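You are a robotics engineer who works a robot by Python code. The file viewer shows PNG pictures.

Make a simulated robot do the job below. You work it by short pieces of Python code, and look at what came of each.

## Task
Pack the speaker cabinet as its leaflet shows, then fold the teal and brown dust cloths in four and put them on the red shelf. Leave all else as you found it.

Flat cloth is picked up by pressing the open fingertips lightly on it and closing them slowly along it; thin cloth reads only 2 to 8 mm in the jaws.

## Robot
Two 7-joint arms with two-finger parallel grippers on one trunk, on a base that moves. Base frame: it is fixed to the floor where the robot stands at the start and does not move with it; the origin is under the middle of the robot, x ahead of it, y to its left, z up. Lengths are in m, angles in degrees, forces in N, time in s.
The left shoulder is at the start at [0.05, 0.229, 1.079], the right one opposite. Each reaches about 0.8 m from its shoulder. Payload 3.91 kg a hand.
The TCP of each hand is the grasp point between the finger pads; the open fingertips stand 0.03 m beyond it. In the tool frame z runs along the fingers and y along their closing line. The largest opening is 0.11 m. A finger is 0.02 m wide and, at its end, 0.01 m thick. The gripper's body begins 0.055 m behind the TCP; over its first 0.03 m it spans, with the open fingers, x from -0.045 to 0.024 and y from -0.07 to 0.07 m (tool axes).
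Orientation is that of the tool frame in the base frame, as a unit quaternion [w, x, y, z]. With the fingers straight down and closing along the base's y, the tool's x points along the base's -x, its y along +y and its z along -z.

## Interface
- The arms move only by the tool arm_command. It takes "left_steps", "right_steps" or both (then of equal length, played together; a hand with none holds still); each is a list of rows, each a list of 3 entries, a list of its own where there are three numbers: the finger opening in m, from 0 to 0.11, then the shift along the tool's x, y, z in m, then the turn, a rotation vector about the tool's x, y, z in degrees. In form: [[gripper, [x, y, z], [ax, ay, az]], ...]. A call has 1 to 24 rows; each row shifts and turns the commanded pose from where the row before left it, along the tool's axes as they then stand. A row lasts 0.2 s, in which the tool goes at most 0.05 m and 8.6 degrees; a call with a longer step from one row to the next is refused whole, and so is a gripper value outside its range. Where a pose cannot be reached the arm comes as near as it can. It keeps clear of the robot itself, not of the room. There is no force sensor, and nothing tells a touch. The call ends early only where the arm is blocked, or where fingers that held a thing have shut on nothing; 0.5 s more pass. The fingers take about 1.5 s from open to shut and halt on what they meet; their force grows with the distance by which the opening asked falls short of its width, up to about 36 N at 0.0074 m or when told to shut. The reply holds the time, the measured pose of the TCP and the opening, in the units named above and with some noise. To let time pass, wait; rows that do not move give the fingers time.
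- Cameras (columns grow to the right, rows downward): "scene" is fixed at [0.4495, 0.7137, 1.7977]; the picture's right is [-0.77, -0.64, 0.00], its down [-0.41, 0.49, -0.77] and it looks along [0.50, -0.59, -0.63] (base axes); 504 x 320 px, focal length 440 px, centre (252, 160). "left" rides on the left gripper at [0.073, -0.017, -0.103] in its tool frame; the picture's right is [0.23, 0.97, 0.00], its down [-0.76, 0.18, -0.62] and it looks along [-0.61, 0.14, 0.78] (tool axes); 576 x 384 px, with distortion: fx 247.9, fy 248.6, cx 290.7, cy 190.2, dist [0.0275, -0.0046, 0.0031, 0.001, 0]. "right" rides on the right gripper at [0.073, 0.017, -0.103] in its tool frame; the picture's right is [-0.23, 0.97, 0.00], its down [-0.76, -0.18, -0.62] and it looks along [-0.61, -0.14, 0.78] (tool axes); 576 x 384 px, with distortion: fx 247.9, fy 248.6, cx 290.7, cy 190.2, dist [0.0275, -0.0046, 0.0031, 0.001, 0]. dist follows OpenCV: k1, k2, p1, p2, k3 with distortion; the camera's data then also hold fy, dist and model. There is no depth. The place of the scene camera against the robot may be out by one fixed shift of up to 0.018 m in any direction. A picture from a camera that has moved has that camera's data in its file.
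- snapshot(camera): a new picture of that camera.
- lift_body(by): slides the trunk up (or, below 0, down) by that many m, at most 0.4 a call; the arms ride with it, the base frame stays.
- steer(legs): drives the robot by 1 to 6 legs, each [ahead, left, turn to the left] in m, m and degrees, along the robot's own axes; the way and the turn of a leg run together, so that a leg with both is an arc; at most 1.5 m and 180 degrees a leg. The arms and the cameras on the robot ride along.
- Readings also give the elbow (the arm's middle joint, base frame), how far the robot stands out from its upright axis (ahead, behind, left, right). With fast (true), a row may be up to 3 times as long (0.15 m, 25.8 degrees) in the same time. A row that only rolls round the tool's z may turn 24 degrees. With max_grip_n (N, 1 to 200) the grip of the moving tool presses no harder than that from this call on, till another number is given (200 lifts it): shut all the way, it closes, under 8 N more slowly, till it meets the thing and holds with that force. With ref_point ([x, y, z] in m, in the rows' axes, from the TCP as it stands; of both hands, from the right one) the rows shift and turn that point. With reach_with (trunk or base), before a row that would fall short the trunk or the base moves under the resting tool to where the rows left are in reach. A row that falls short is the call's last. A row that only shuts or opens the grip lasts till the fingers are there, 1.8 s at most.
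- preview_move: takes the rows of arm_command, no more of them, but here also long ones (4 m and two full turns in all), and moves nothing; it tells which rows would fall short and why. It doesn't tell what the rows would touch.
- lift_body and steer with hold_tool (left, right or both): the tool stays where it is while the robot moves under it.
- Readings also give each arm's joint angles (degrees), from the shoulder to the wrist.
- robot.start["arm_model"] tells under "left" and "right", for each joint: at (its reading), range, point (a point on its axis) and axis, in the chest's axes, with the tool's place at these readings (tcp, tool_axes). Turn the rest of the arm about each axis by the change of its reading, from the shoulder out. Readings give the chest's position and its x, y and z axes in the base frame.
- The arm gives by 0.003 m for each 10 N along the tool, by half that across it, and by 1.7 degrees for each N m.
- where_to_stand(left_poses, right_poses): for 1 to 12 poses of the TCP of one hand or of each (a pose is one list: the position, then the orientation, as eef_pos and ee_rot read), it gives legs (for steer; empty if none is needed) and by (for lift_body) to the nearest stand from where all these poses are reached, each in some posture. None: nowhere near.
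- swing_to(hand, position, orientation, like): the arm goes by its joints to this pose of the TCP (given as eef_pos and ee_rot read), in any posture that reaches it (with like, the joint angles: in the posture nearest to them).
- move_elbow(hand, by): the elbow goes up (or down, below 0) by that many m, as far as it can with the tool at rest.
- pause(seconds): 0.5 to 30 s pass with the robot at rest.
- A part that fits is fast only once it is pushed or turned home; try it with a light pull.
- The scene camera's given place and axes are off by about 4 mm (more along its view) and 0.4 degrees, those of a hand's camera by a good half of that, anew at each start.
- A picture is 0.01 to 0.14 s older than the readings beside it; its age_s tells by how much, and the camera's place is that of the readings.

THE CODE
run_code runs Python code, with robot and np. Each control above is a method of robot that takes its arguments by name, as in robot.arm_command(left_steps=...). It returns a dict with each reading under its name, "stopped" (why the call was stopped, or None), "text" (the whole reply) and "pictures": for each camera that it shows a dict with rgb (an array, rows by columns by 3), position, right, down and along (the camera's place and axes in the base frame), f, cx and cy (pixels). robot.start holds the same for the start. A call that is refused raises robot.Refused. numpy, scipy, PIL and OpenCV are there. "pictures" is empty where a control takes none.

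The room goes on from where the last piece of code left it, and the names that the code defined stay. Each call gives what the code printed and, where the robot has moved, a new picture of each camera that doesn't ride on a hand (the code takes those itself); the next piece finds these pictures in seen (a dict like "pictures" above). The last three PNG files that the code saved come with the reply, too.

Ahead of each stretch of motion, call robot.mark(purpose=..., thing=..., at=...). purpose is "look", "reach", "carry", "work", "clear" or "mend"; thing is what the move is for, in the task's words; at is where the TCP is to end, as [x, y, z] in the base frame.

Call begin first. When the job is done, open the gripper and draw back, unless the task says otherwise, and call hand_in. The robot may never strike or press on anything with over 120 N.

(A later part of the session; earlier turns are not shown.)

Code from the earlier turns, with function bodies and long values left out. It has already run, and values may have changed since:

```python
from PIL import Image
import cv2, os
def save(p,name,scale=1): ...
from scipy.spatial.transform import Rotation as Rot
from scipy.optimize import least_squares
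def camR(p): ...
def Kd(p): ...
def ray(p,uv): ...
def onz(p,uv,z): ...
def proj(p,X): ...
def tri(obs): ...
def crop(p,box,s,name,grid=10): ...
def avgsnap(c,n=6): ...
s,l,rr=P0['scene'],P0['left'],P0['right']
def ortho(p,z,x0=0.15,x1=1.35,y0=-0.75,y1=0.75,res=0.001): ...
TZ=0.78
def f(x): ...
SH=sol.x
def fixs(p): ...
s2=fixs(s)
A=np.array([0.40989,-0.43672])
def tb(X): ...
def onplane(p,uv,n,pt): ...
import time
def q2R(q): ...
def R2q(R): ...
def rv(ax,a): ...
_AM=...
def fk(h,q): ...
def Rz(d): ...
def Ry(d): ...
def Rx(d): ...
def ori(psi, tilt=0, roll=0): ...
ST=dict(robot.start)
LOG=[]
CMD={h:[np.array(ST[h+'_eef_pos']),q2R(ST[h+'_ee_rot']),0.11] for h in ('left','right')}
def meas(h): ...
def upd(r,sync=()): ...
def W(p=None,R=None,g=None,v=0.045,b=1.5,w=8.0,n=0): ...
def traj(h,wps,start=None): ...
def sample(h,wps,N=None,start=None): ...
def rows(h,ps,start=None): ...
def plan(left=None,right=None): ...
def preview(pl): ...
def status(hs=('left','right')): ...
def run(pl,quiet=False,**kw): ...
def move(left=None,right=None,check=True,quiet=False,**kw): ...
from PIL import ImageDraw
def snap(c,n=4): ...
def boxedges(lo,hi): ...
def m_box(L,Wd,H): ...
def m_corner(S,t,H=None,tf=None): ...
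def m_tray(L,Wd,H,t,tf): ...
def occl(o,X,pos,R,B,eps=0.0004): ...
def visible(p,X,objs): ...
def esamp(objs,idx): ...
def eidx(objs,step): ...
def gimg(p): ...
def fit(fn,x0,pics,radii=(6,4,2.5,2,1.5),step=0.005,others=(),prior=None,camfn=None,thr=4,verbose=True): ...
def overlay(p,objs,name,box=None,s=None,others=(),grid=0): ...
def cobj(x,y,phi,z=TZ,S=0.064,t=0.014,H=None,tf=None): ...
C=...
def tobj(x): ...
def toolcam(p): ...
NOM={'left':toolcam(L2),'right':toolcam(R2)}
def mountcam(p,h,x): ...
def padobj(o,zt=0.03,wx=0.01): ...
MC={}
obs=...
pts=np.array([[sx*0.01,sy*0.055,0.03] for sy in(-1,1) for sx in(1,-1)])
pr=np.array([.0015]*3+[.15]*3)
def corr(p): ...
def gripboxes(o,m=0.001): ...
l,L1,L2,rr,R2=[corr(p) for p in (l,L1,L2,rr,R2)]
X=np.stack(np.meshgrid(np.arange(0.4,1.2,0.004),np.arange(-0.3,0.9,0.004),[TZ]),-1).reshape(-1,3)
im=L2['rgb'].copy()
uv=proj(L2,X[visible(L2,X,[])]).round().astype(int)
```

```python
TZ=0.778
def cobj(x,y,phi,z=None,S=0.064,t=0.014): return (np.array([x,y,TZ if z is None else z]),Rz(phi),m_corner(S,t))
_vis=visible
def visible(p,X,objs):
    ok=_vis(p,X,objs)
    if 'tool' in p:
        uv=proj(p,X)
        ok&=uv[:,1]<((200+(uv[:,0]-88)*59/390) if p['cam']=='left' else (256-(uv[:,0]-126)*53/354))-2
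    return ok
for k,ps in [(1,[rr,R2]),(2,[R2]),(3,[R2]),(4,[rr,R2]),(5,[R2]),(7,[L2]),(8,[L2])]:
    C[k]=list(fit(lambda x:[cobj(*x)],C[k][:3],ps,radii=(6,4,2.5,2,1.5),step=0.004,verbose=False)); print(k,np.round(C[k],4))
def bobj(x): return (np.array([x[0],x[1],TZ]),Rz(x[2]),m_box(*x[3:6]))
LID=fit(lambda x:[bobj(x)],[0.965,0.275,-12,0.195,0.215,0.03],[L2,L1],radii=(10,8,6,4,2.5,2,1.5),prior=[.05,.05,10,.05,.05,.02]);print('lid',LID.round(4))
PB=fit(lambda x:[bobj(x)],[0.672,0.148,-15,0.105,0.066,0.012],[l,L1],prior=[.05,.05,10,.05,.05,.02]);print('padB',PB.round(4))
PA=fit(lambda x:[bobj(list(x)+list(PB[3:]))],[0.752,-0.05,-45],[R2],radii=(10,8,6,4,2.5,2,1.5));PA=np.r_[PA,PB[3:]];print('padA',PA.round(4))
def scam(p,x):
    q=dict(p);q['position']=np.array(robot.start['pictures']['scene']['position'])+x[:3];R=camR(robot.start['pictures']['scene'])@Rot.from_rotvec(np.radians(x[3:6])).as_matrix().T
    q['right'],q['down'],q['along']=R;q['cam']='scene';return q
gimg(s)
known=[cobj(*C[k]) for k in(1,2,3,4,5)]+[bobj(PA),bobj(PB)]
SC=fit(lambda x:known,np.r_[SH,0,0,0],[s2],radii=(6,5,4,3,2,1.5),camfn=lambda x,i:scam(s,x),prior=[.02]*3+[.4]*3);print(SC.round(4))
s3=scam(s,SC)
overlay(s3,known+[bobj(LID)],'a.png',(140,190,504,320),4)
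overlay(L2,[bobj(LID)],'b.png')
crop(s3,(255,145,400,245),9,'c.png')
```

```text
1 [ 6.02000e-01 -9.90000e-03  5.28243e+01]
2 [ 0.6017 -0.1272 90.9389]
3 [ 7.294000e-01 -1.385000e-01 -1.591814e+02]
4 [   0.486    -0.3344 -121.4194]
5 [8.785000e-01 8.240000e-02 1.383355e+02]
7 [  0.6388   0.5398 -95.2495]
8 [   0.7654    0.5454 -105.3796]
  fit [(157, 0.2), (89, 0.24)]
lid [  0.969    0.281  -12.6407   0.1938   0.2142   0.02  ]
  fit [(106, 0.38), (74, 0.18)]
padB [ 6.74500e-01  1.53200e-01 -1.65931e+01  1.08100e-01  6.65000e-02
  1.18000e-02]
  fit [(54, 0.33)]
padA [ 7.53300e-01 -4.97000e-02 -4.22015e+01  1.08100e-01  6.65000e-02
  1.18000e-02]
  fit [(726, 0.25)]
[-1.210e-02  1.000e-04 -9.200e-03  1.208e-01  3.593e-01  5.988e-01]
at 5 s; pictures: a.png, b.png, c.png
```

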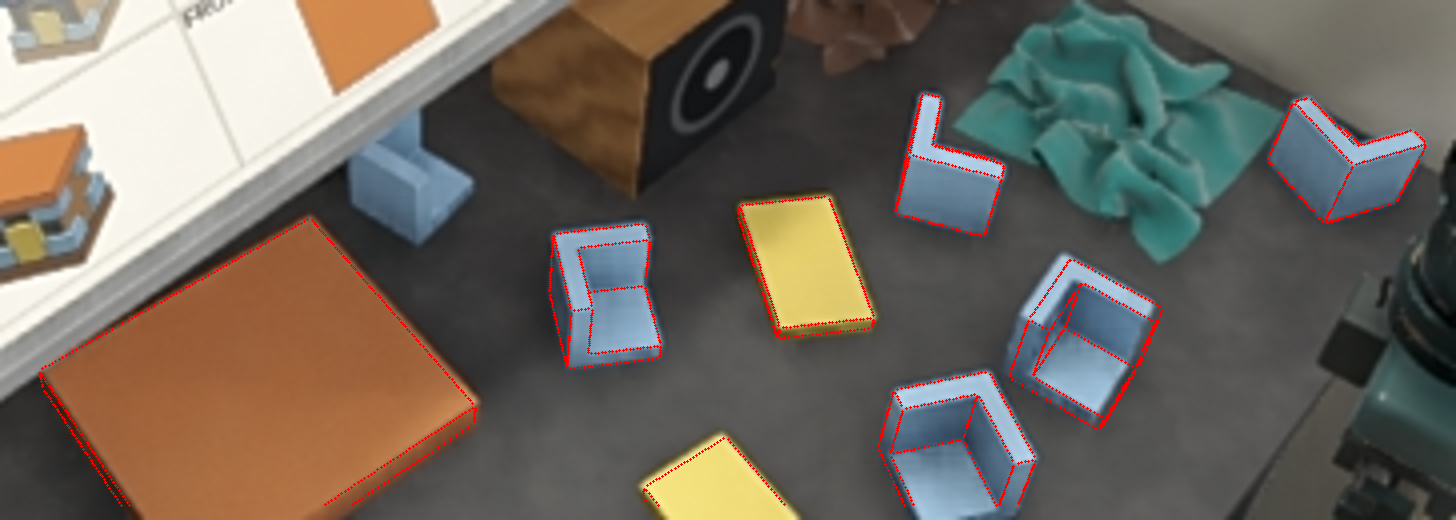

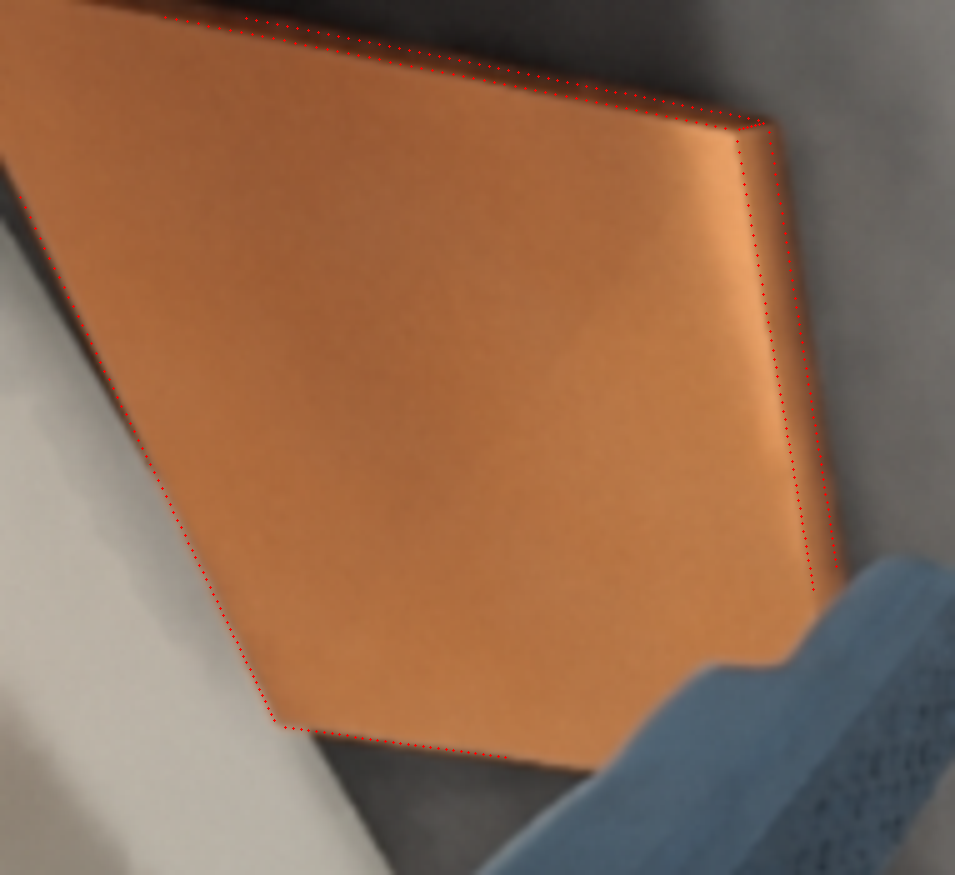

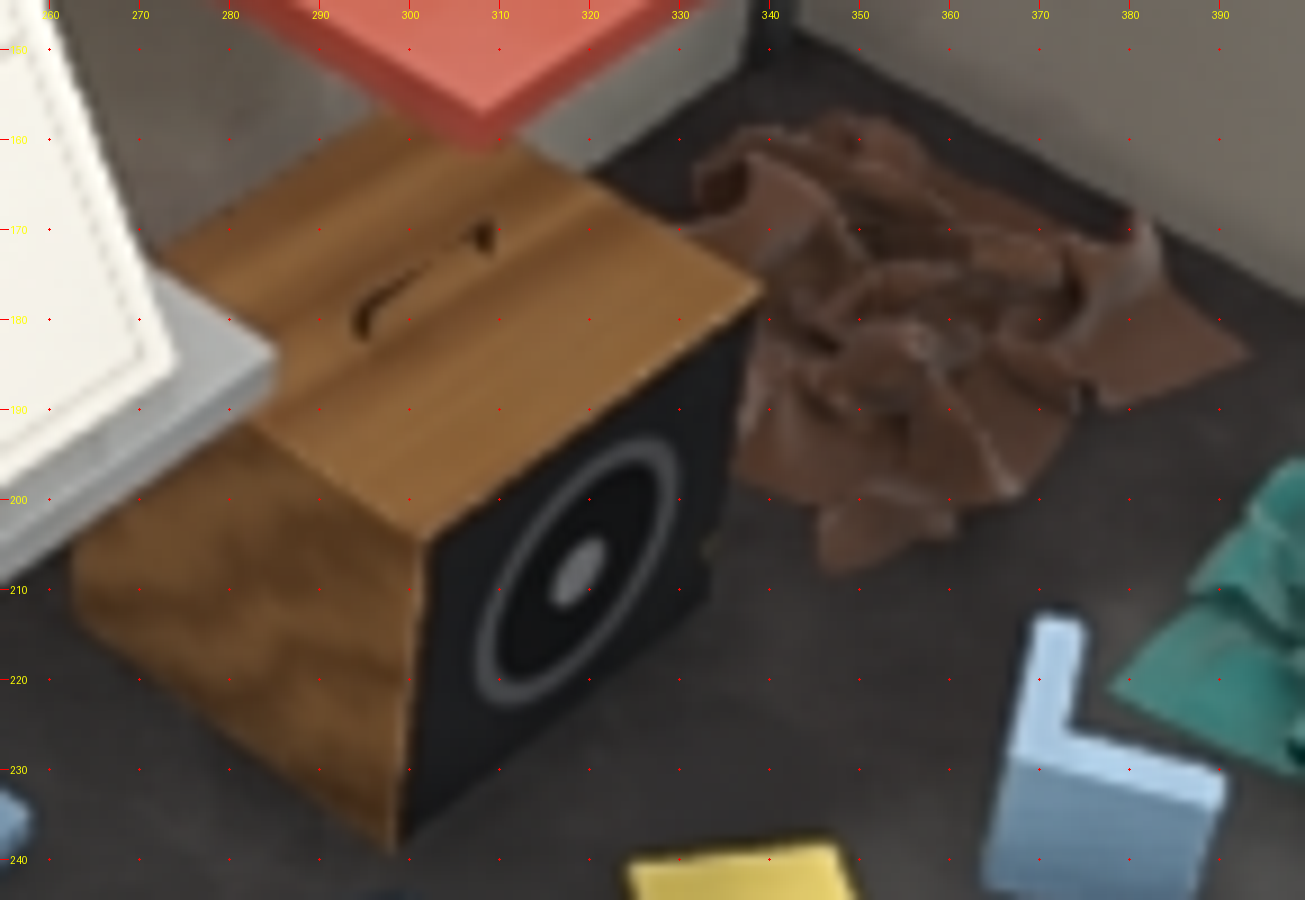

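```python
C[2]=list(fit(lambda x:[cobj(*x)],[0.608,-0.127,90.7],[R2],radii=(3,2,1.5),step=0.004));print(C[2])
known=[cobj(*C[k]) for k in(1,2,3,4,5)]+[bobj(PA),bobj(PB)]
SC=fit(lambda x:known,SC,[s3],radii=(3,2,1.5),camfn=lambda x,i:scam(s,x),prior=[.02]*3+[.4]*3);print(SC.round(4));s3=scam(s,SC)
C[6]=list(fit(lambda x:[cobj(*x)],[1.04,0.11,180],[s3],step=0.004));print(C[6])
def spk_pts(x):
    pos,R,_=bobj(x);a,b,H=x[3]/2,x[4]/2,x[5]
    return np.array([[-a,b,0],[-a,b,H],[-a,-b,H],[-a,-b,0],[a,b,0]])@R.T+pos
uvs=np.array([(298,239.7),(301,204.5),(339.3,176.3),(333,211),(262.5,212.5)])
SP=least_squares(lambda x:(proj(s3,spk_pts(x))-uvs).ravel(),[0.95,-0.12,-6,0.15,0.17,0.15]).x;print(SP.round(4),(proj(s3,spk_pts(SP))-uvs).round(1).ravel())
SP=fit(lambda x:[bobj(x)],SP,[s3],radii=(2,1.5,1.5),prior=[.01,.01,3,.01,.01,.01]);print(SP.round(4))
print('handle',onz(s3,(294.5,182),TZ+SP[5]),onz(s3,(308.7,172.5),TZ+SP[5]))
LID2=fit(lambda x:[bobj(x)],[0.967,0.28,-12.6,0.19,0.21,0.03],[L2,L1,s3],radii=(3,2.5,2,1.5),prior=[.05,.05,10,.05,.05,.02]);print('lid',LID2.round(4))
overlay(s3,[bobj(SP),cobj(*C[6]),bobj(LID2)],'a.png',(140,145,360,320),5)
print('table back right',tb(onz(s3,(343,148),TZ)), 'back edge',tb(onz(L2,(82,185),TZ)),tb(onz(L2,(10,60),TZ)))
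for z in [1.11,1.13,1.18,1.19,1.2,1.21]:
    print(z,[tb(onz(s3,uv,z)).round(3) for uv in [(363,42.5),(437,70),(308,157)]],[tb(onz(s3,uv,z)).round(3) for uv in [(285,184),(94,315),(41,243)]])
def tobj(x): return (np.array([x[0],x[1],TZ]),Rz(x[2]),m_tray(x[3],x[4],x[5],0.004,0.003))
def trpts(x):
    pos,R,_=tobj(x);a,b,H=x[3]/2,x[4]/2,x[5]
    return np.array([[a,-b,H],[-a,-b,H],[-a,b,H],[a,b,H],[a,-b,0],[-a,-b,0]])@R.T+pos
def f(x):
    X=trpts(x)
    return np.r_[(proj(L2,X[:4])-[(245.5,37),(379.5,63),(337.5,180),(240,166.5)]).ravel(),(proj(L1,X[[0,1,2,4,5]])-[(90,84.5),(219.5,118.5),(209.5,209),(103,78.5),(222.8,111)]).ravel()]
TR=least_squares(f,[0.645,0.34,-12,0.185,0.205,0.03]).x;print(TR.round(4),f(TR).round(1))
overlay(L2,[tobj(TR)],'b.png');overlay(L1,[tobj(TR)],'c.png')
```

```text
fit [(142, 0.31)]
[np.float64(0.6078951670612756), np.float64(-0.12721920555348334), np.float64(90.72972974540602)]
  fit [(782, 0.24)]
[-0.0101 -0.0007 -0.0087  0.1565  0.4494  0.5816]
  fit [(165, 0.22)]
[np.float64(1.0396031555590362), np.float64(0.11417599376658759), np.float64(181.26677344669577)]
[ 0.9483 -0.1145 -6.0509  0.1484  0.1677  0.1469] [-0.4 -0.3  0.4 -0.1 -0.   0.1  0.2  0.1 -0.1  0.2]
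  fit [(242, 0.21)]
[ 0.9482 -0.1151 -5.5085  0.1497  0.1688  0.1456]
handle [ 0.95213926 -0.08560275  0.92361736] [ 0.94472649 -0.14696479  0.92361736]
  fit [(149, 0.29), (88, 0.43), (158, 0.34)]
lid [  0.9676   0.2803 -12.3946   0.1938   0.2133   0.0217]
table back right [0.60408223 0.01113814 0.778     ] back edge [0.60542565 0.97438325 0.778     ] [0.59867395 0.7358271  0.778     ]
1.11 [array([ 0.701, -0.158,  1.11 ]), array([ 0.418, -0.163,  1.11 ]), array([0.413, 0.475, 1.11 ])] [array([0.385, 0.586, 1.11 ]), array([0.384, 1.059, 1.11 ]), array([0.597, 1.059, 1.11 ])]
1.13 [array([ 0.677, -0.119,  1.13 ]), array([ 0.403, -0.124,  1.13 ]), array([0.398, 0.495, 1.13 ])] [array([0.371, 0.603, 1.13 ]), array([0.37 , 1.062, 1.13 ]), array([0.577, 1.061, 1.13 ])]
1.18 [array([ 0.619, -0.023,  1.18 ]), array([ 0.365, -0.028,  1.18 ]), array([0.361, 0.544, 1.18 ])] [array([0.336, 0.644, 1.18 ]), array([0.335, 1.068, 1.18 ]), array([0.527, 1.068, 1.18 ])]
1.19 [array([ 0.607, -0.004,  1.19 ]), array([ 0.358, -0.008,  1.19 ]), array([0.353, 0.554, 1.19 ])] [array([0.329, 0.652, 1.19 ]), array([0.328, 1.07 , 1.19 ]), array([0.516, 1.069, 1.19 ])]
1.2 [array([0.596, 0.015, 1.2  ]), array([0.35 , 0.011, 1.2  ]), array([0.346, 0.564, 1.2  ])] [array([0.322, 0.66 , 1.2  ]), array([0.321, 1.071, 1.2  ]), array([0.506, 1.071, 1.2  ])]
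1.21 [array([0.584, 0.034, 1.21 ]), array([0.343, 0.03 , 1.21 ]), array([0.338, 0.574, 1.21 ])] [array([0.315, 0.669, 1.21 ]), array([0.314, 1.072, 1.21 ]), array([0.496, 1.072, 1.21 ])]
[  0.6482   0.3404 -12.7169   0.19     0.2119   0.0285] [ 1.3  0.   0.5 -0.4  0.1 -0.   0.5  0.  -0.1 -0.2 -0.4  0.  -0.5  0.1
 -1.7  0.5 -0.   0.9]
at 5 s; pictures: a.png, b.png, c.png
```

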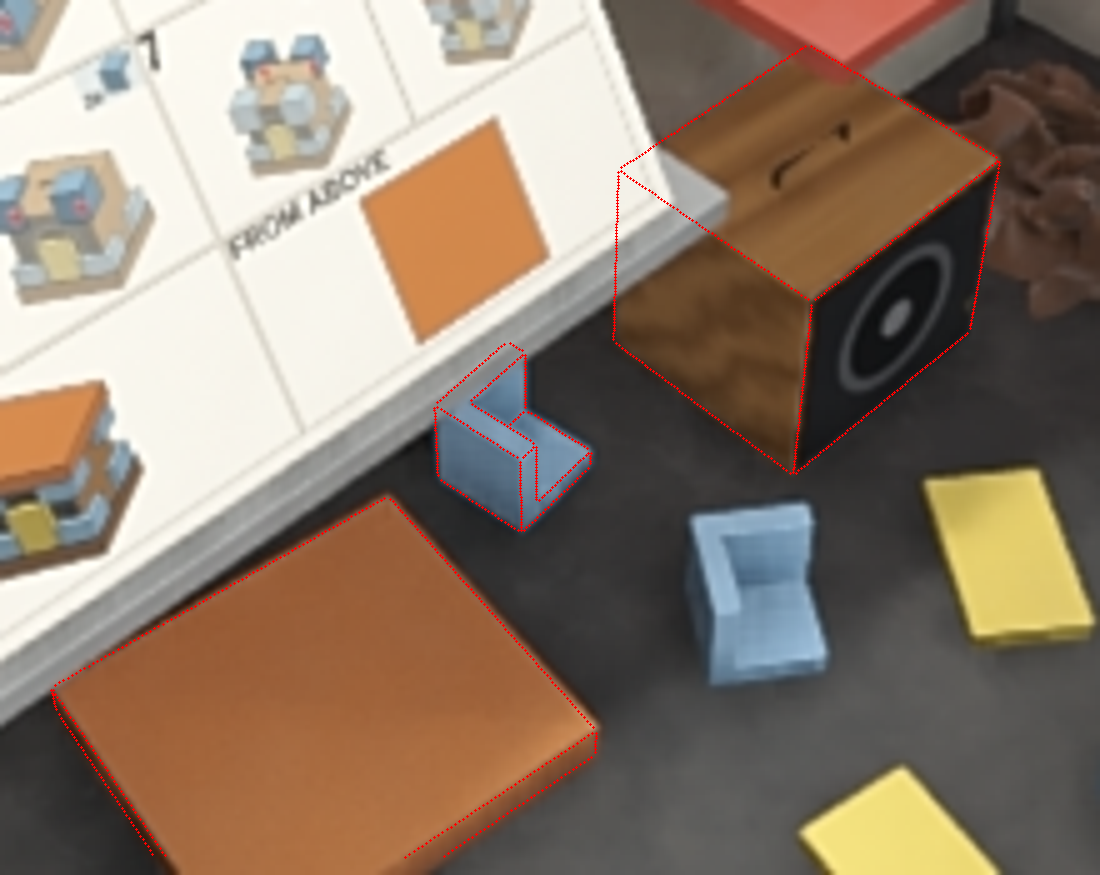

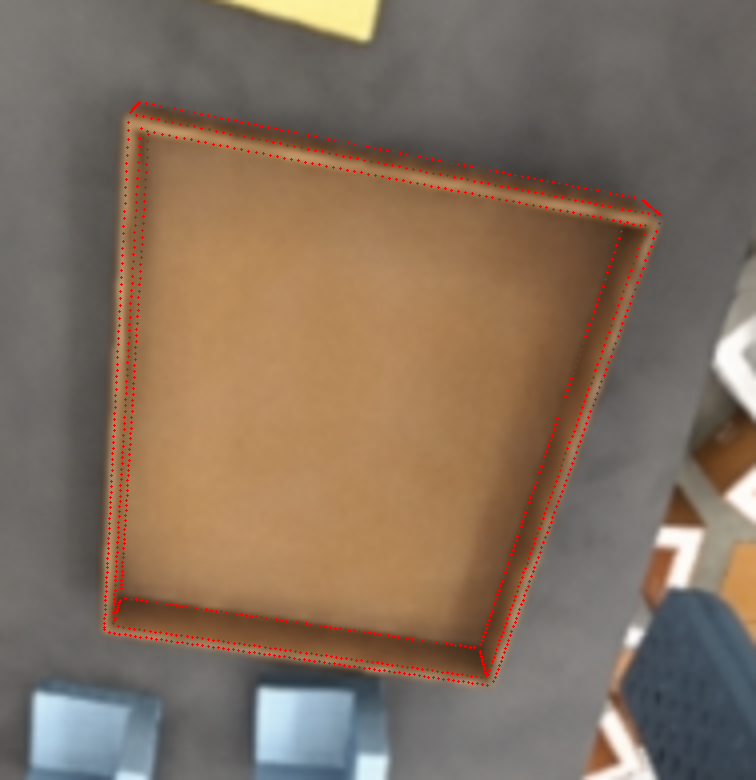

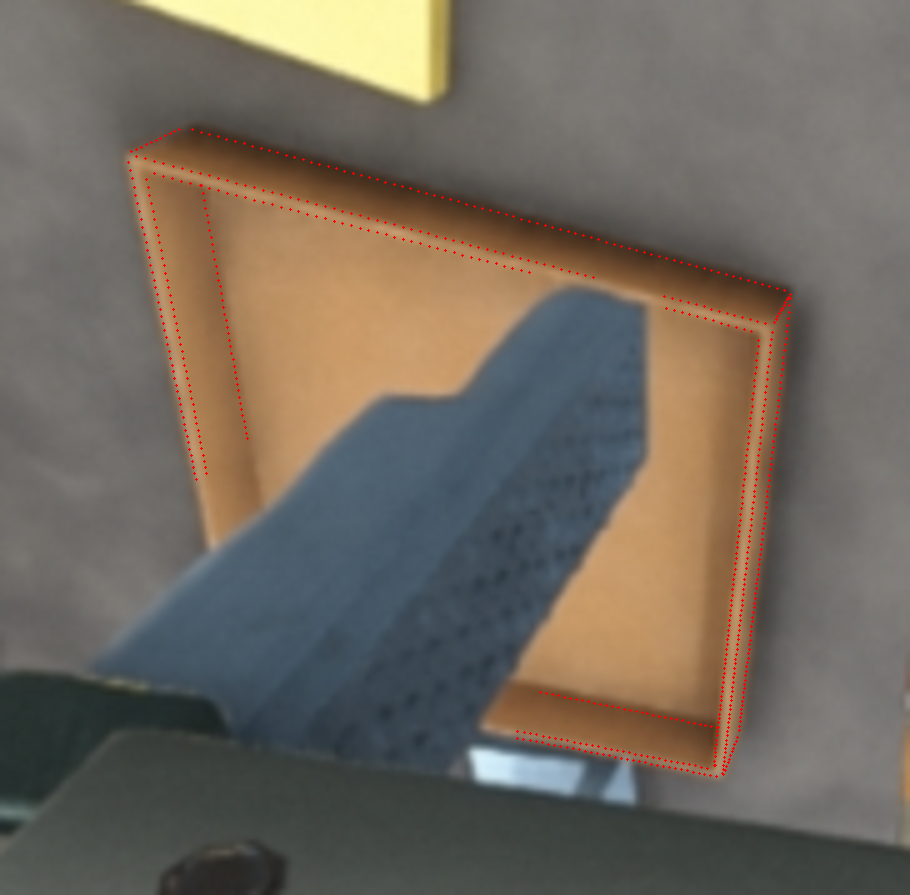

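```python
def snap(c,n=4):
    p=avgsnap(c,n); p['cam']=c
    if c=='scene': p=scam(p,SC)
    else:
        Rt=camR(p).T@NOM[c]['R'];Rt=Rot.from_matrix(Rt).as_matrix();p['tool']=(p['position']-Rt@NOM[c]['position'],Rt); p['open']=ST[c+'_opening'];p=corr(p)
    p['st']=dict(ST); return p
def chest(st=None):
    st=st or ST; return np.array(st['chest position']),Rot.from_matrix(np.array(st['chest axes']).T).as_matrix()
def armpts(h,q=None,ch=None):
    c,Rc=ch or chest();p,R,P,A=fk(h,ST[h+'_joint angles'] if q is None else q);return Rc@p+c,Rc@R,P@Rc.T+c
sc=snap('scene',8)
box=(290,100,504,320);im=crop(sc,box,5,'a.png');d=ImageDraw.Draw(im)
for h in('left','right'):
    p,R,P=armpts(h);print(p-meas(h)[0])
    for X in list(P[3:])+[p,p+R@NOM[h]['position']]:
        u,v=proj(sc,X);a=(u-box[0]+.5)*5;b=(v-box[1]+.5)*5;d.ellipse([a-3,b-3,a+3,b+3],fill=(255,255,0))
    rpx=0.05*sc['f']/((P[5]-sc['position'])@sc['along'])*5;u,v=proj(sc,P[5]);a=(u-box[0]+.5)*5;b=(v-box[1]+.5)*5;d.ellipse([a-rpx,b-rpx,a+rpx,b+rpx],outline=(255,255,0))
    X=p+R@NOM[h]['position'];rpx=0.025*sc['f']/((X-sc['position'])@sc['along'])*5;u,v=proj(sc,X);a=(u-box[0]+.5)*5;b=(v-box[1]+.5)*5;d.ellipse([a-rpx,b-rpx,a+rpx,b+rpx],outline=(255,0,0))
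im.save('a.png')
```

```text
[ 0.00017099  0.00038573 -0.00012035]
[ 4.00766329e-04 -2.00261523e-04  8.76334367e-05]
at 5 s; pictures: a.png
```

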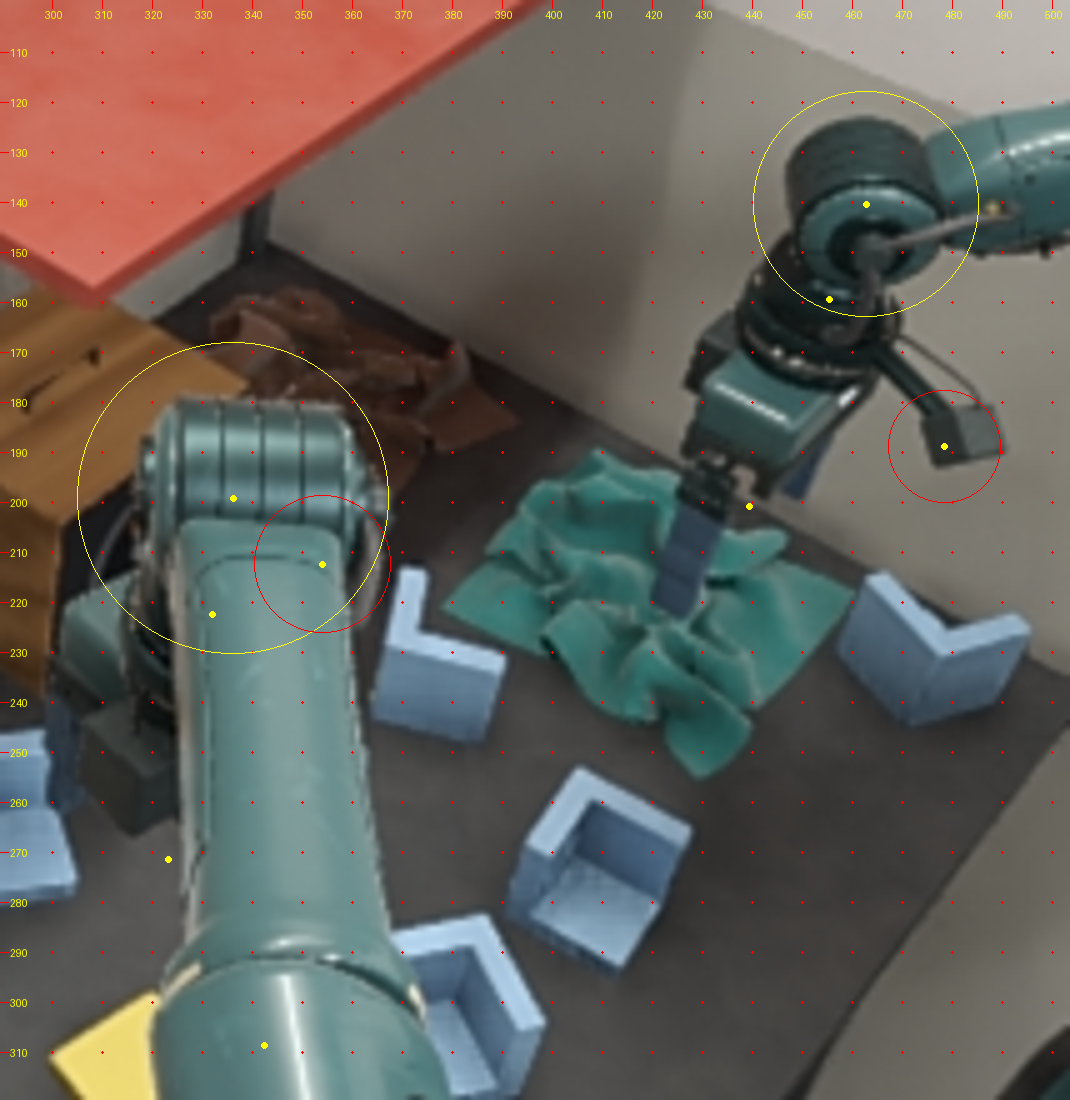

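```python
def ikstep(h,q,p,R,ch,kn=0.0,it=8):
    c,Rc=ch;p=Rc.T@(p-c);R=Rc.T@R;m=_AM[h];lo,hi=m['rng'].T;q=np.array(q,float)
    for i in range(it):
        t,T,P,A=fk(h,q);e=np.r_[p-t,0.2*Rot.from_matrix(R@T.T).as_rotvec()]
        if i>0 and np.linalg.norm(e)<2e-4: break
        J=np.vstack([np.cross(A,t-P).T,0.2*A.T]);w=np.ones(7)
        for _ in range(2):
            Jw=J*w;Ji=Jw.T@np.linalg.inv(Jw@Jw.T+1e-4*np.eye(6));dq=Ji@e
            if i==0:
                mg=25;g=np.maximum(lo+mg-q,0)/mg-np.maximum(q-(hi-mg),0)/mg
                g=g*np.abs(g)*np.radians(6)-kn*np.radians(q-(lo+hi)/2);dq=dq+(np.eye(7)-Ji@Jw)@(g*w)
            dq=np.degrees(dq*w);dq*=min(1,15/(np.abs(dq).max()+1e-9));bad=(q+dq<lo+1)|(q+dq>hi-1)
            if not bad.any(): break
            w[bad]=0.02
        q=np.clip(q+dq,lo+1,hi-1)
    t,T,P,A=fk(h,q);return q,np.linalg.norm(np.r_[p-t,0.2*Rot.from_matrix(R@T.T).as_rotvec()])
def follow(h,ps,q=None,ch=None,kn=0.0):
    q=ST[h+'_joint angles'] if q is None else q;ch=ch or chest();Q=[];E=[]
    for p,R,g in ps: q,e=ikstep(h,q,p,R,ch,kn);Q.append(q);E.append(e)
    return np.array(Q),np.array(E)
RT=Rz(-6.0);OT=np.r_[A,0]
def tbox(u0,u1,v0,v1,z0,z1): return (OT,RT,([(np.array([u0,v0,z0]),np.array([u1,v1,z1]))],None))
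ROOM={'table':tbox(0,.6,0,1.11,.75,TZ),'rwall':tbox(-.2,.7,-.2,-.01,0,2.5),'bwall':tbox(.605,.8,-.2,2,0,2.5),'red':tbox(.35,.61,0,.565,1.175,1.197),'grey':tbox(.378,.61,.585,1.065,1.095,1.118)}
ROOM['leaf']=(OT+RT@[.39,0,1.118],RT@Ry(22),([(np.array([-0.005,.60,0]),np.array([.1,1.05,.33]))],None))
OBJ={'C%d'%k:cobj(*C[k]) for k in C};OBJ.update(tray=tobj(TR),spk=bobj(SP),lid=bobj(LID2),padA=bobj(PA),padB=bobj(PB))
def handsph(h,o):
    S=[];N=[]
    for sg in(1,-1):
        for z,th in((.025,.005),(.015,.005),(.005,.007),(-.01,.008),(-.025,.008),(-.04,.009)):
            for x in(-1,1): S.append([x*(0.0105-th),sg*(o/2+th),z,th]);N.append('finger')
    for x in(-.035,-.01,.014):
        for y in(-.06,-.03,0,.03,.06):
            for z in(-.065,-.085): S.append([x,y,z,.011]);N.append('body')
    cy=NOM[h]['position'][1]
    S+=[[.08,cy*1.1,-.112,.021],[.05,cy*.7,-.12,.012],[0,0,-.105,.042],[0,0,-.135,.038],[0,0,-.19,.046]];N+=['cam','cam','flange','flange','wrist']
    return np.array(S),N
def sdist(X,obj):
    pos,R,(B,_)=obj;Xl=(X-pos)@R;d=[]
    for lo,hi in B:
        e=np.maximum(lo-Xl,Xl-hi);d.append(np.linalg.norm(np.maximum(e,0),axis=1)+np.minimum(e.max(1),0))
    return np.min(d,0)
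def spheres(h,p,R,o,q,ch):
    S,N=handsph(h,o);X=S[:,:3]@R.T+p;r=S[:,3];_,_,P=armpts(h,q,ch)
    fa=[P[5]+(P[3]-P[5])*t for t in(.15,.3,.45,.6,.8,1)];ua=[P[3]+(P[1]-P[3])*t for t in(.25,.5,.75)]
    return np.vstack([X,fa,ua]),np.r_[r,.035,.037,.04,.045,.05,.06,.06,.06,.06],N+['fore']*5+['elbow']+['upper']*3
def heldsph(obj):
    pos,R,(B,E)=obj;X,_=esamp([obj],eidx([obj],0.012));return np.vstack([X,E.reshape(-1,3)@R.T+pos])
def check(h,ps,q=None,ch=None,skip=(),held=None,lim=0.02,other=True,out=True):
    ch=ch or chest();Q,E=follow(h,ps,q,ch);res={};o=CMD[h][2]
    oh='left' if h=='right' else 'right'
    if other is True: OX,Or,ON=spheres(oh,CMD[oh][0],CMD[oh][1],CMD[oh][2],ST[oh+'_joint angles'],ch)
    HX=None if held is None else heldsph(held)
    for i,((p,R,g),qq) in enumerate(zip(ps,Q)):
        X,r,N=spheres(h,p,R,g,qq,ch)
        if HX is not None: X=np.vstack([X,HX@R.T+p]);r=np.r_[r,np.zeros(len(HX))];N=N+['held']*len(HX)
        N=np.array(N)
        ds={k:sdist(X,ob)-r for k,ob in {**ROOM,**OBJ}.items() if k not in skip}
        if other is True: ds['otherarm']=(np.linalg.norm(X[:,None]-OX[None],axis=2)-Or).min(1)-r
        for k,d in ds.items():
            if d.min()<(lim if k in OBJ or k=='table' else lim+0.02):
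                for nm in set(N[d<lim+0.02]):
                    v=d[N==nm].min()
                    if v<(lim if k in OBJ or k=='table' else lim+0.02) and v<res.get((k,nm),(9,))[0]: res[(k,str(nm))]=(round(float(v),4),i)
    lo,hi=_AM[h]['rng'].T;mg=np.minimum(Q-lo,hi-Q).min(0)
    if out: print(' ',h,'n',len(ps),'ikerr %.4f'%E.max(),'margin',mg.round(0),'qend',Q[-1].round(0),res)
    return Q,E,res
q0,pl,st=LOG[0]
for kn in(0,0.01,0.03):
    Q,E=follow('left',pl['left'],q0['left'],chest(st),kn);print(kn,Q[-1].round(1),st['left_joint angles'])
```

```text
0 [ 145.2   32.  -125.1   97.8  -45.9   86.2  -50.5] [144.5, 32.3, -124.1, 97.6, -46.6, 86.9, -49.8]
0.01 [ 140.8   34.3 -118.7   97.8  -49.8   89.5  -47.4] [144.5, 32.3, -124.1, 97.6, -46.6, 86.9, -49.8]
0.03 [ 132.5   37.2 -107.2   97.8  -56.    95.6  -42.9] [144.5, 32.3, -124.1, 97.6, -46.6, 86.9, -49.8]
at 5 s; pictures: none, as the robot has not moved
```

```python
ikstep.__defaults__=(0.002,8); follow.__defaults__=(None,None,0.002)
UP=np.array([0,0,1.])
def lowgrasp(wall,side,tilt,along=None,hgt=0.040):
    # tool pose in corner frame
    dd=90 if wall=='X' else 0; psi=dd if side>0 else dd+180;R=ori(psi,tilt)
    toward=np.sin(np.radians(tilt))*side
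    along=along or 0.040+0.014*toward
    tip=np.array([0.007,along,hgt]) if wall=='X' else np.array([along,0.007,hgt])
    return tip-0.03*R[:,2],R
def comp(A_,B_): return A_[0]+A_[1]@B_[0],A_[1]@B_[1]
def inv(A_): return -A_[1].T@A_[0],A_[1].T
CN={'NR':(-1,-1,0),'FR':(1,-1,90),'FL':(1,1,180),'NL':(-1,1,270)}
def lowtarget(n,gap=0.0,tr=None,z=None):
    tr=TR if tr is None else tr;sx,sy,a=CN[n]
    return np.array([tr[0],tr[1],(TZ if z is None else z)+0.003])+Rz(tr[2])@[sx*(tr[3]/2-0.004-gap),sy*(tr[4]/2-0.004-gap),0],Rz(tr[2]+a)
def jtravel(Q): return np.abs(np.diff(Q,axis=0)).sum()
def simlow(h,k,n,G,start=None,q=None,out=False,skip=()):
    g=comp(cobj(*C[k])[:2],G);t=comp(lowtarget(n),G)
    st=start or CMD[h]
    p1=sample(h,[W(g[0]-0.06*g[1][:,2]+0.02*UP,g[1],0.04),W(g[0])],start=st)
    Q1,E1,r1=check(h,p1,q,skip=('C%d'%k,)+skip,other=False,out=out,lim=0.012)
    p2=sample(h,[W(g[0]+0.08*UP,g=0.014),W(t[0]+0.09*UP,t[1]),W(t[0])],start=p1[-1])
    Q2,E2,r2=check(h,p2,Q1[-1],skip=('C%d'%k,'tray')+skip,other=False,out=out,lim=0.012)
    Q=np.vstack([Q1,Q2]);lo,hi=_AM[h]['rng'].T
    return max(E1.max(),E2.max()),np.minimum(Q-lo,hi-Q).min(),jtravel(Q),len(Q),{**r1,**r2},Q[-1],p2[-1]
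t0=time.time()
for h,k,n in(('left',5,'NL'),('left',5,'NR'),('right',4,'NR')):
    for wall in'XY':
        for side in(1,-1):
            for tilt in(0,25,-25):
                e,m,tr_,N,r,q,_=simlow(h,k,n,lowgrasp(wall,side,tilt))
                if e<0.002: print(h,k,n,wall,side,tilt,'m %.0f trav %.0f N %d'%(m,tr_,N),r,q.round(0))
print(time.time()-t0)
```

```text
left 5 NL X -1 25 m 1 trav 688 N 28 {('grey', 'body'): (0.028, 3), ('red', 'wrist'): (0.0263, 5), ('spk', 'body'): (0.0096, 8)} [ 111.   62. -128.  102.  -72.   91.   27.]
left 5 NL Y 1 0 m 1 trav 732 N 29 {('grey', 'body'): (0.0144, 4), ('grey', 'cam'): (0.0305, 5), ('leaf', 'cam'): (0.0257, 4), ('red', 'wrist'): (0.0215, 1), ('grey', 'flange'): (0.0011, 1), ('grey', 'wrist'): (-0.0367, 1), ('leaf', 'flange'): (0.0271, 2), ('leaf', 'wrist'): (-0.0246, 1), ('grey', 'fore'): (0.0081, 0), ('leaf', 'fore'): (0.0209, 1)} [ 134.   79. -146.  131.  -92.   75.  132.]
left 5 NL Y 1 -25 m 1 trav 660 N 30 {('grey', 'cam'): (0.0125, 2), ('leaf', 'cam'): (0.0282, 6)} [ 126.   55. -146.  135. -103.   82.  158.]
left 5 NL Y -1 25 m 6 trav 701 N 36 {} [ 123.   58. -141.  135. -105.   85.  -23.]
left 5 NR X 1 -25 m 1 trav 1014 N 45 {('red', 'cam'): (0.0301, 9), ('grey', 'cam'): (0.0166, 2), ('leaf', 'cam'): (0.0276, 13), ('spk', 'body'): (0.0101, 21)} [ 101.   76. -116.  133.  -80.   59.  -46.]
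left 5 NR Y 1 0 m 12 trav 614 N 33 {('grey', 'body'): (0.0144, 4), ('grey', 'cam'): (0.0037, 5), ('leaf', 'cam'): (0.0257, 4), ('red', 'wrist'): (0.0158, 2), ('grey', 'flange'): (-0.0007, 2), ('grey', 'wrist'): (-0.0383, 1), ('leaf', 'flange'): (0.0252, 2), ('leaf', 'wrist'): (-0.0234, 1), ('grey', 'fore'): (0.0081, 0), ('leaf', 'fore'): (0.0196, 1)} [ 115.   44. -126.  130.  -87.   65. -107.]
left 5 NR Y 1 -25 m 9 trav 571 N 34 {('grey', 'cam'): (0.0127, 2), ('leaf', 'cam'): (0.0282, 6), ('grey', 'wrist'): (0.0311, 1)} [  99.   40. -112.  110.  -67.   85. -123.]
2.176170587539673
at 5 s; pictures: none, as the robot has not moved
```

```python
for h,k,n in(('right',4,'NR'),('right',2,'NR'),('right',1,'NR'),('right',3,'NR'),('right',3,'FR'),('right',5,'FR'),('right',2,'FR'),('right',4,'FR'),('left',7,'NL'),('left',8,'NL')):
    for wall in'XY':
        for side in(1,-1):
            for tilt in(0,25,-25):
                e,m,tr_,N,r,q,_=simlow(h,k,n,lowgrasp(wall,side,tilt))
                if e<0.002 or (k==4 and n=='NR'): print(h,k,n,wall,side,tilt,'e %.3f m %.0f trav %.0f N %d'%(e,m,tr_,N),{k:v[0] for k,v in r.items()},q.round(0))
```

```text
right 4 NR X 1 0 e 0.287 m 1 trav 585 N 26 {('rwall', 'elbow'): -0.0023, ('rwall', 'body'): 0.0161, ('rwall', 'fore'): 0.0154} [ -65.  146.   80.  127.  -96.   50. -160.]
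right 4 NR X 1 25 e 0.215 m 1 trav 810 N 26 {('rwall', 'elbow'): 0.0129, ('rwall', 'fore'): 0.014} [ -65.  146.   68.  132. -101.   32. -152.]
right 4 NR X 1 -25 e 0.336 m 1 trav 503 N 26 {('rwall', 'elbow'): 0.0047, ('rwall', 'body'): -0.0008, ('rwall', 'wrist'): 0.0129, ('rwall', 'fore'): 0.0136, ('rwall', 'flange'): 0.0309} [ -65.  146.   80.  128.  -88.   61. -163.]
right 4 NR X -1 0 e 0.433 m 1 trav 1101 N 41 {('rwall', 'elbow'): -0.0261, ('rwall', 'fore'): 0.021, ('rwall', 'cam'): 0.0241, ('rwall', 'body'): 0.0251} [ -33.  146.   48.  131. -163.  -29. -171.]
right 4 NR X -1 25 e 0.468 m 1 trav 1136 N 41 {('rwall', 'elbow'): -0.0307, ('rwall', 'fore'): -0.0282, ('rwall', 'cam'): 0.0041, ('rwall', 'wrist'): 0.0129, ('rwall', 'body'): 0.0074, ('rwall', 'flange'): 0.0309} [ -40.  146.   44.  123. -163.  -44. -171.]
right 4 NR X -1 -25 e 0.408 m 1 trav 996 N 41 {('rwall', 'elbow'): -0.0195} [ -41.  146.   61.  143. -163.    5. -171.]
right 4 NR Y 1 0 e 0.242 m 1 trav 742 N 36 {('rwall', 'body'): 0.0122, ('rwall', 'elbow'): 0.03, ('rwall', 'fore'): 0.0295} [-65. 146.  66. 127. -89.  40. -76.]
right 4 NR Y 1 25 e 0.261 m 1 trav 758 N 35 {} [ -65.  146.   68.  131. -106.   44.  -70.]
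right 4 NR Y 1 -25 e 0.230 m 1 trav 675 N 36 {('rwall', 'elbow'): 0.0012, ('rwall', 'fore'): -0.0245, ('rwall', 'wrist'): -0.044, ('rwall', 'flange'): -0.015, ('rwall', 'body'): -0.0233, ('rwall', 'finger'): 0.021} [-65. 146.  66. 122. -65.  40. -86.]
right 4 NR Y -1 0 e 0.323 m 1 trav 1225 N 29 {('rwall', 'elbow'): -0.0458, ('rwall', 'fore'): 0.0193, ('rwall', 'upper'): 0.0316, ('rwall', 'cam'): -0.0046, ('rwall', 'body'): 0.0312} [ -65.  146.   52.  124. -163.   -5. -136.]
right 4 NR Y -1 25 e 0.270 m 1 trav 1358 N 30 {('rwall', 'elbow'): -0.0462, ('rwall', 'fore'): -0.0004, ('rwall', 'flange'): -0.015, ('rwall', 'body'): -0.0062, ('rwall', 'wrist'): -0.044, ('rwall', 'cam'): -0.0467, ('rwall', 'finger'): 0.0231, ('rwall', 'upper'): 0.0308} [ -65.  146.   50.  120. -163.  -16. -169.]
right 4 NR Y -1 -25 e 0.287 m 1 trav 1154 N 29 {('rwall', 'elbow'): -0.0328, ('rwall', 'fore'): 0.017} [ -65.  146.   45.  138. -163.   30. -171.]
left 7 NL X 1 0 e 0.000 m 12 trav 353 N 19 {} [ 121.   79. -132.  121.  -91.   77. -146.]
left 7 NL X 1 25 e 0.000 m 2 trav 456 N 20 {} [ 129.  101. -139.  136. -117.   66. -145.]
left 7 NL X 1 -25 e 0.000 m 3 trav 355 N 20 {} [ 111.   62. -128.  102.  -72.   91. -153.]
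left 7 NL X -1 0 e 0.000 m 3 trav 336 N 22 {} [ 124.   78. -135.  121.  -90.   77.   34.]
left 7 NL X -1 25 e 0.000 m 3 trav 304 N 22 {} [ 115.   60. -134.  102.  -70.   89.   26.]
left 7 NL X -1 -25 e 0.000 m 4 trav 467 N 22 {} [ 126.  100. -136.  136. -116.   66.   35.]
left 7 NL Y -1 0 e 0.000 m 4 trav 278 N 16 {} [ 125.   81. -136.  131.  -93.   78.  -48.]
left 7 NL Y -1 25 e 0.000 m 1 trav 307 N 16 {} [ 118.   60. -136.  135. -106.   89.  -24.]
left 7 NL Y -1 -25 e 0.000 m 6 trav 295 N 17 {} [ 124.   92. -136.  120.  -72.   72.  -73.]
left 8 NL X -1 0 e 0.000 m 6 trav 397 N 23 {('grey', 'cam'): 0.0164} [ 127.   78. -138.  121.  -90.   76.   34.]
left 8 NL X -1 -25 e 0.000 m 6 trav 486 N 23 {} [ 128.  101. -138.  136. -116.   66.   35.]
left 8 NL Y -1 0 e 0.000 m 11 trav 357 N 19 {} [ 126.   80. -136.  131.  -93.   78.  -48.]
left 8 NL Y -1 25 e 0.000 m 4 trav 335 N 18 {} [ 119.   60. -137.  135. -106.   88.  -23.]
left 8 NL Y -1 -25 e 0.000 m 12 trav 432 N 19 {} [ 124.   91. -135.  120.  -72.   72.  -73.]
at 5 s; pictures: none, as the robot has not moved
```

```python
def prev(h,poses):
    return robot.preview_move(**{h+'_steps':rows(h,[(np.array(p,float),R,0.05) for p,R in poses])})['text']
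G=lowgrasp('Y',1,25);g=comp(cobj(*C[4])[:2],G);t=comp(lowtarget('NR'),G);print(g[0],t[0])
print(prev('right',[(g[0]+0.08*UP,g[1]),g]))
print(prev('right',[(g[0]+0.08*UP,g[1]),g,(g[0]+0.08*UP,g[1]),(t[0]+0.08*UP,t[1]),t]))
print(prev('right',[(t[0]+0.08*UP,t[1]),t]))
print(prev('right',[([0.85,-0.11,0.97],ori(-6,45)),([0.94,-0.11,0.96],ori(-6,45)),([0.7,-0.11,0.98],ori(-6,45)),([0.63,0.34,1.04],ori(-12,45))]))
```

```text
[ 0.47467777 -0.36644021  0.84518923] [0.57099328 0.26050733 0.84818923]
every row is in reach
right hand would fall short: row 4, 5 (row 4: joint 1, 2 at its end (1 is at the shoulder); short by 0.335 m and 57.0 degrees; another posture of the arm reaches the last pose; with reach_with the robot looks for a place from which the rows are in reach)
right hand would fall short: row 1, 2 (row 1: joint 1, 2 at its end (1 is at the shoulder); short by 0.263 m and 15.0 degrees; another posture of the arm reaches the last pose; with reach_with the robot looks for a place from which the rows are in reach)
right hand would fall short: row 1, 2, 3, 4 (row 1: joint 1, 2 at its end (1 is at the shoulder); short by 0.013 m and 2.0 degrees; no clear posture reaches the last pose from here; it does with the base 0.0 m ahead and 0.1 to the left; it does with the tool turned by [19.0, 18.0, 15.0] degrees about the base axes; with reach_with the robot looks for a place from which the rows are in reach)
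at 5 s; pictures: scene
```

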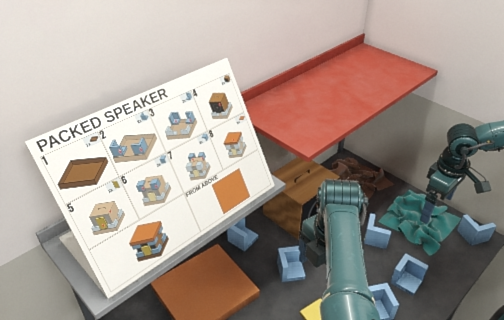

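```python
def mkch(x,y,hd,z=1.079): return np.array([x,y,z]),Rz(hd)
CHEST=(np.zeros(3),np.eye(3),([(np.array([-.13,-.15,-.22]),np.array([.13,.15,.1])),(np.array([-.1,-.09,-.5]),np.array([.11,.09,.4]))],None))
def selfd(h,q,o=0.05):
    ch=(np.zeros(3),np.eye(3));p,R,P=armpts(h,q,ch);X,r,N=spheres(h,p,R,o,q,ch);return (sdist(X[:-2],CHEST)-r[:-2]).min()
def allik(h,p,R,ch,nsw=24,flip=(1,-1)):
    # analytic seeds over swivel, refined numerically
    c,Rc=ch;pl=Rc.T@(np.array(p)-c);Rl=Rc.T@R;sg=1 if h=='left' else -1;S=np.array([.05,.229*sg,0]);w=pl-0.19*Rl[:,2]-S;d=np.linalg.norm(w)
    if d>0.609 or d<0.2: return []
    a,b=0.31064,0.30065;x=(d*d+a*a-b*b)/(2*d);rho=np.sqrt(max(a*a-x*x,0));n=w/d;e1=np.cross(n,[0,0,1]);e1/=np.linalg.norm(e1);e2=np.cross(n,e1)
    lo,hi=_AM[h]['rng'].T;out=[]
    j4=180-np.degrees(np.arccos((a*a+b*b-d*d)/(2*a*b)))+np.degrees(np.arctan(.02/.31)+np.arctan(.02/.3))
    for sw in np.arange(nsw)*2*np.pi/nsw:
        E=n*x+rho*(e1*np.cos(sw)+e2*np.sin(sw));ax=np.cross(E,w-E);ax/=np.linalg.norm(ax)+1e-12
        u=rv(ax,-np.arctan(.02/.31))@E/a
        j2=np.degrees(np.arcsin(u[1]*sg));j1=np.degrees(np.arctan2(u[0],-u[2]))
        if j1<-66: j1+=360
        _,_,P,A_=fk(h,[j1,j2,0,j4,0,0,0]);j3=np.degrees(np.arctan2(np.cross(A_[3],ax)@A_[2],A_[3]@ax))
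        _,T,P,A_=fk(h,[j1,j2,j3,j4,0,0,0]);z=Rl[:,2];j6=np.degrees(np.arccos(np.clip(T[:,2]@z,-1,1)));k=np.cross(T[:,2],z);k/=np.linalg.norm(k)+1e-12
        for f in flip:
            j5=np.degrees(np.arctan2(np.cross(A_[5],f*k)@A_[4],A_[5]@(f*k)));_,T2,P2,A2=fk(h,[j1,j2,j3,j4,j5,f*j6,0]);j7=np.degrees(np.arctan2(np.cross(T2[:,0],Rl[:,0])@A2[6],T2[:,0]@Rl[:,0]))
            q=np.array([j1,j2,j3,j4,j5,f*j6,j7]);m=np.minimum(q-lo,hi-q).min()
            if m>0: out.append((m,q))
    return out
def roomd(h,q,ch,o=0.05,keys=('rwall','red','grey','leaf','bwall')):
    p,R,P=armpts(h,q,ch);X,r,N=spheres(h,p,R,o,q,ch);return min((sdist(X,ROOM[k])-r).min() for k in keys)
def bestik(h,p,R,ch,o=0.05,flip=(1,-1)):
    best=(-99,None)
    for m,q in allik(h,p,R,ch,flip=flip):
        sc_=min(m,selfd(h,q,o)*500+10,roomd(h,q,ch,o)*600+3)
        if sc_>best[0]: best=(sc_,q)
    return best
o=allik('left',*meas('left'),chest());print([ (round(m),np.linalg.norm(armpts('left',q)[0]-meas('left')[0]).round(4)) for m,q in o])
def tipp(tip,R): return np.array(tip)-0.03*R[:,2],R
def trayf(x,y,z): return np.array([TR[0],TR[1],TZ])+Rz(TR[2])@[x,y,z]
th=TR[2]
def lidpose(c,yaw,sg,z,pitch=45,lean=20):
    R=ori(yaw,pitch);R=R@Rx(sg*lean)
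    return tipp(np.r_[c[:2],z]+Rz(yaw)@[0,sg*0.118,0],R)
print(lidpose(LID2,th,1,0.79)[1][:,2])
KP={'spk_pick':('right',tipp([.948,-.115,.932],ori(-5.5,35))),'spk_over':('right',tipp(trayf(0,0,.235),ori(th,35))),'spk_pl':('right',tipp(trayf(0,0,.17),ori(th,35))),
'C4':('right',comp(cobj(*C[4])[:2],lowgrasp('Y',1,25))),'NR':('right',comp(lowtarget('NR'),lowgrasp('Y',1,25))),
'C6r':('right',comp(cobj(*C[6])[:2],lowgrasp('Y',-1,35))),'C6l':('left',comp(cobj(*C[6])[:2],lowgrasp('Y',-1,40))),'FLr':('right',comp(lowtarget('FL'),lowgrasp('Y',-1,35))),
'lidL':('left',lidpose(LID2,th,1,.79)),'lidR':('right',lidpose(LID2,th,-1,.79)),'lidL2':('left',lidpose(TR,th,1,.97)),'lidR2':('right',lidpose(TR,th,-1,.97)),
'padFl':('left',tipp(trayf(.088,0,.09),ori(th,-28))),'padFr':('right',tipp(trayf(.088,0,.09),ori(th,-28))),'padNl':('left',tipp(trayf(-.088,0,.09),ori(th+180,-35))),'padNr':('right',tipp(trayf(-.088,0,.09),ori(th+180,-35)))}
print(' '*22,' '.join('%8s'%k for k in KP))
for x in(.22,.28):
  for y in(.13,.19):
    for hd in(-6,5,15,25):
        ch=mkch(x,y,hd);print('%22s'%str((x,y,hd)),' '.join('%8.0f'%bestik(h,*P_,ch)[0] for h,P_ in KP.values()))
```

```text
[(6, np.float64(0.0001)), (6, np.float64(0.0001)), (17, np.float64(0.0001)), (17, np.float64(0.0001)), (26, np.float64(0.0001)), (26, np.float64(0.0001)), (12, np.float64(0.0001)), (12, np.float64(0.0001))]
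[ 0.57287335 -0.47990104 -0.66446302]
                       spk_pick spk_over   spk_pl       C4       NR      C6r      C6l      FLr     lidL     lidR    lidL2    lidR2    padFl    padFr    padNl    padNr
      (0.22, 0.13, -6)       13      -99      -99       11        5      -99      -99      -99      -99        9       22       21        3      -99      -99      -99
       (0.22, 0.13, 5)       13      -99      -99       18       15      -99      -99      -99      -99       32       29       22        3      -99      -99      -99
      (0.22, 0.13, 15)       13       11       12       14       23       34      -99      -99      -99       50       37       15      -99      -99        1        3
      (0.22, 0.13, 25)       13       19       21       14       28       33      -99       10      -99       58       46        8      -99        3       10       12
      (0.22, 0.19, -6)       13        0      -99       18       15      -99      -99      -99       29       22       15       19        3      -99      -99      -99
       (0.22, 0.19, 5)       13       12       12       27       23      -99      -99      -99      -99       42       22       11        3      -99      -99        3
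      (0.22, 0.19, 15)       13       19       20       25       25       33      -99        9      -99       58       30        4      -99        3        2       11
      (0.22, 0.19, 25)       13       29       26       25       17       33      -99       21      -99       54       40      -99      -99        3       10       17
      (0.28, 0.13, -6)       13      -99      -99       14        3      -99       26      -99       56       22       13       10        3      -99      -99      -99
       (0.28, 0.13, 5)       13      -99      -99        9       11       31      -99      -99       34       39       18       16        3      -99      -99      -99
      (0.28, 0.13, 15)       13        8        8        7       17       33      -99      -99      -99       53       25       10        3        3      -99      -99
      (0.28, 0.13, 25)       13       16       17        8       21       33      -99        9      -99       45       33        4      -99        3      -99        5
      (0.28, 0.19, -6)       13        0      -99       20       12       18        9      -99       60       32        4       11        3      -99      -99      -99
       (0.28, 0.19, 5)       13       10        9       19       18       33      -99      -99       42       49       11        4        3        3      -99      -99
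      (0.28, 0.19, 15)       13       17       17       18       20       33      -99        8      -99       49       18      -99        3        3      -99        4
      (0.28, 0.19, 25)       13       25       22       20       13       33      -99       19      -99       40       27      -99      -99        3      -99       10
at 5 s; pictures: none, as the robot has not moved
```

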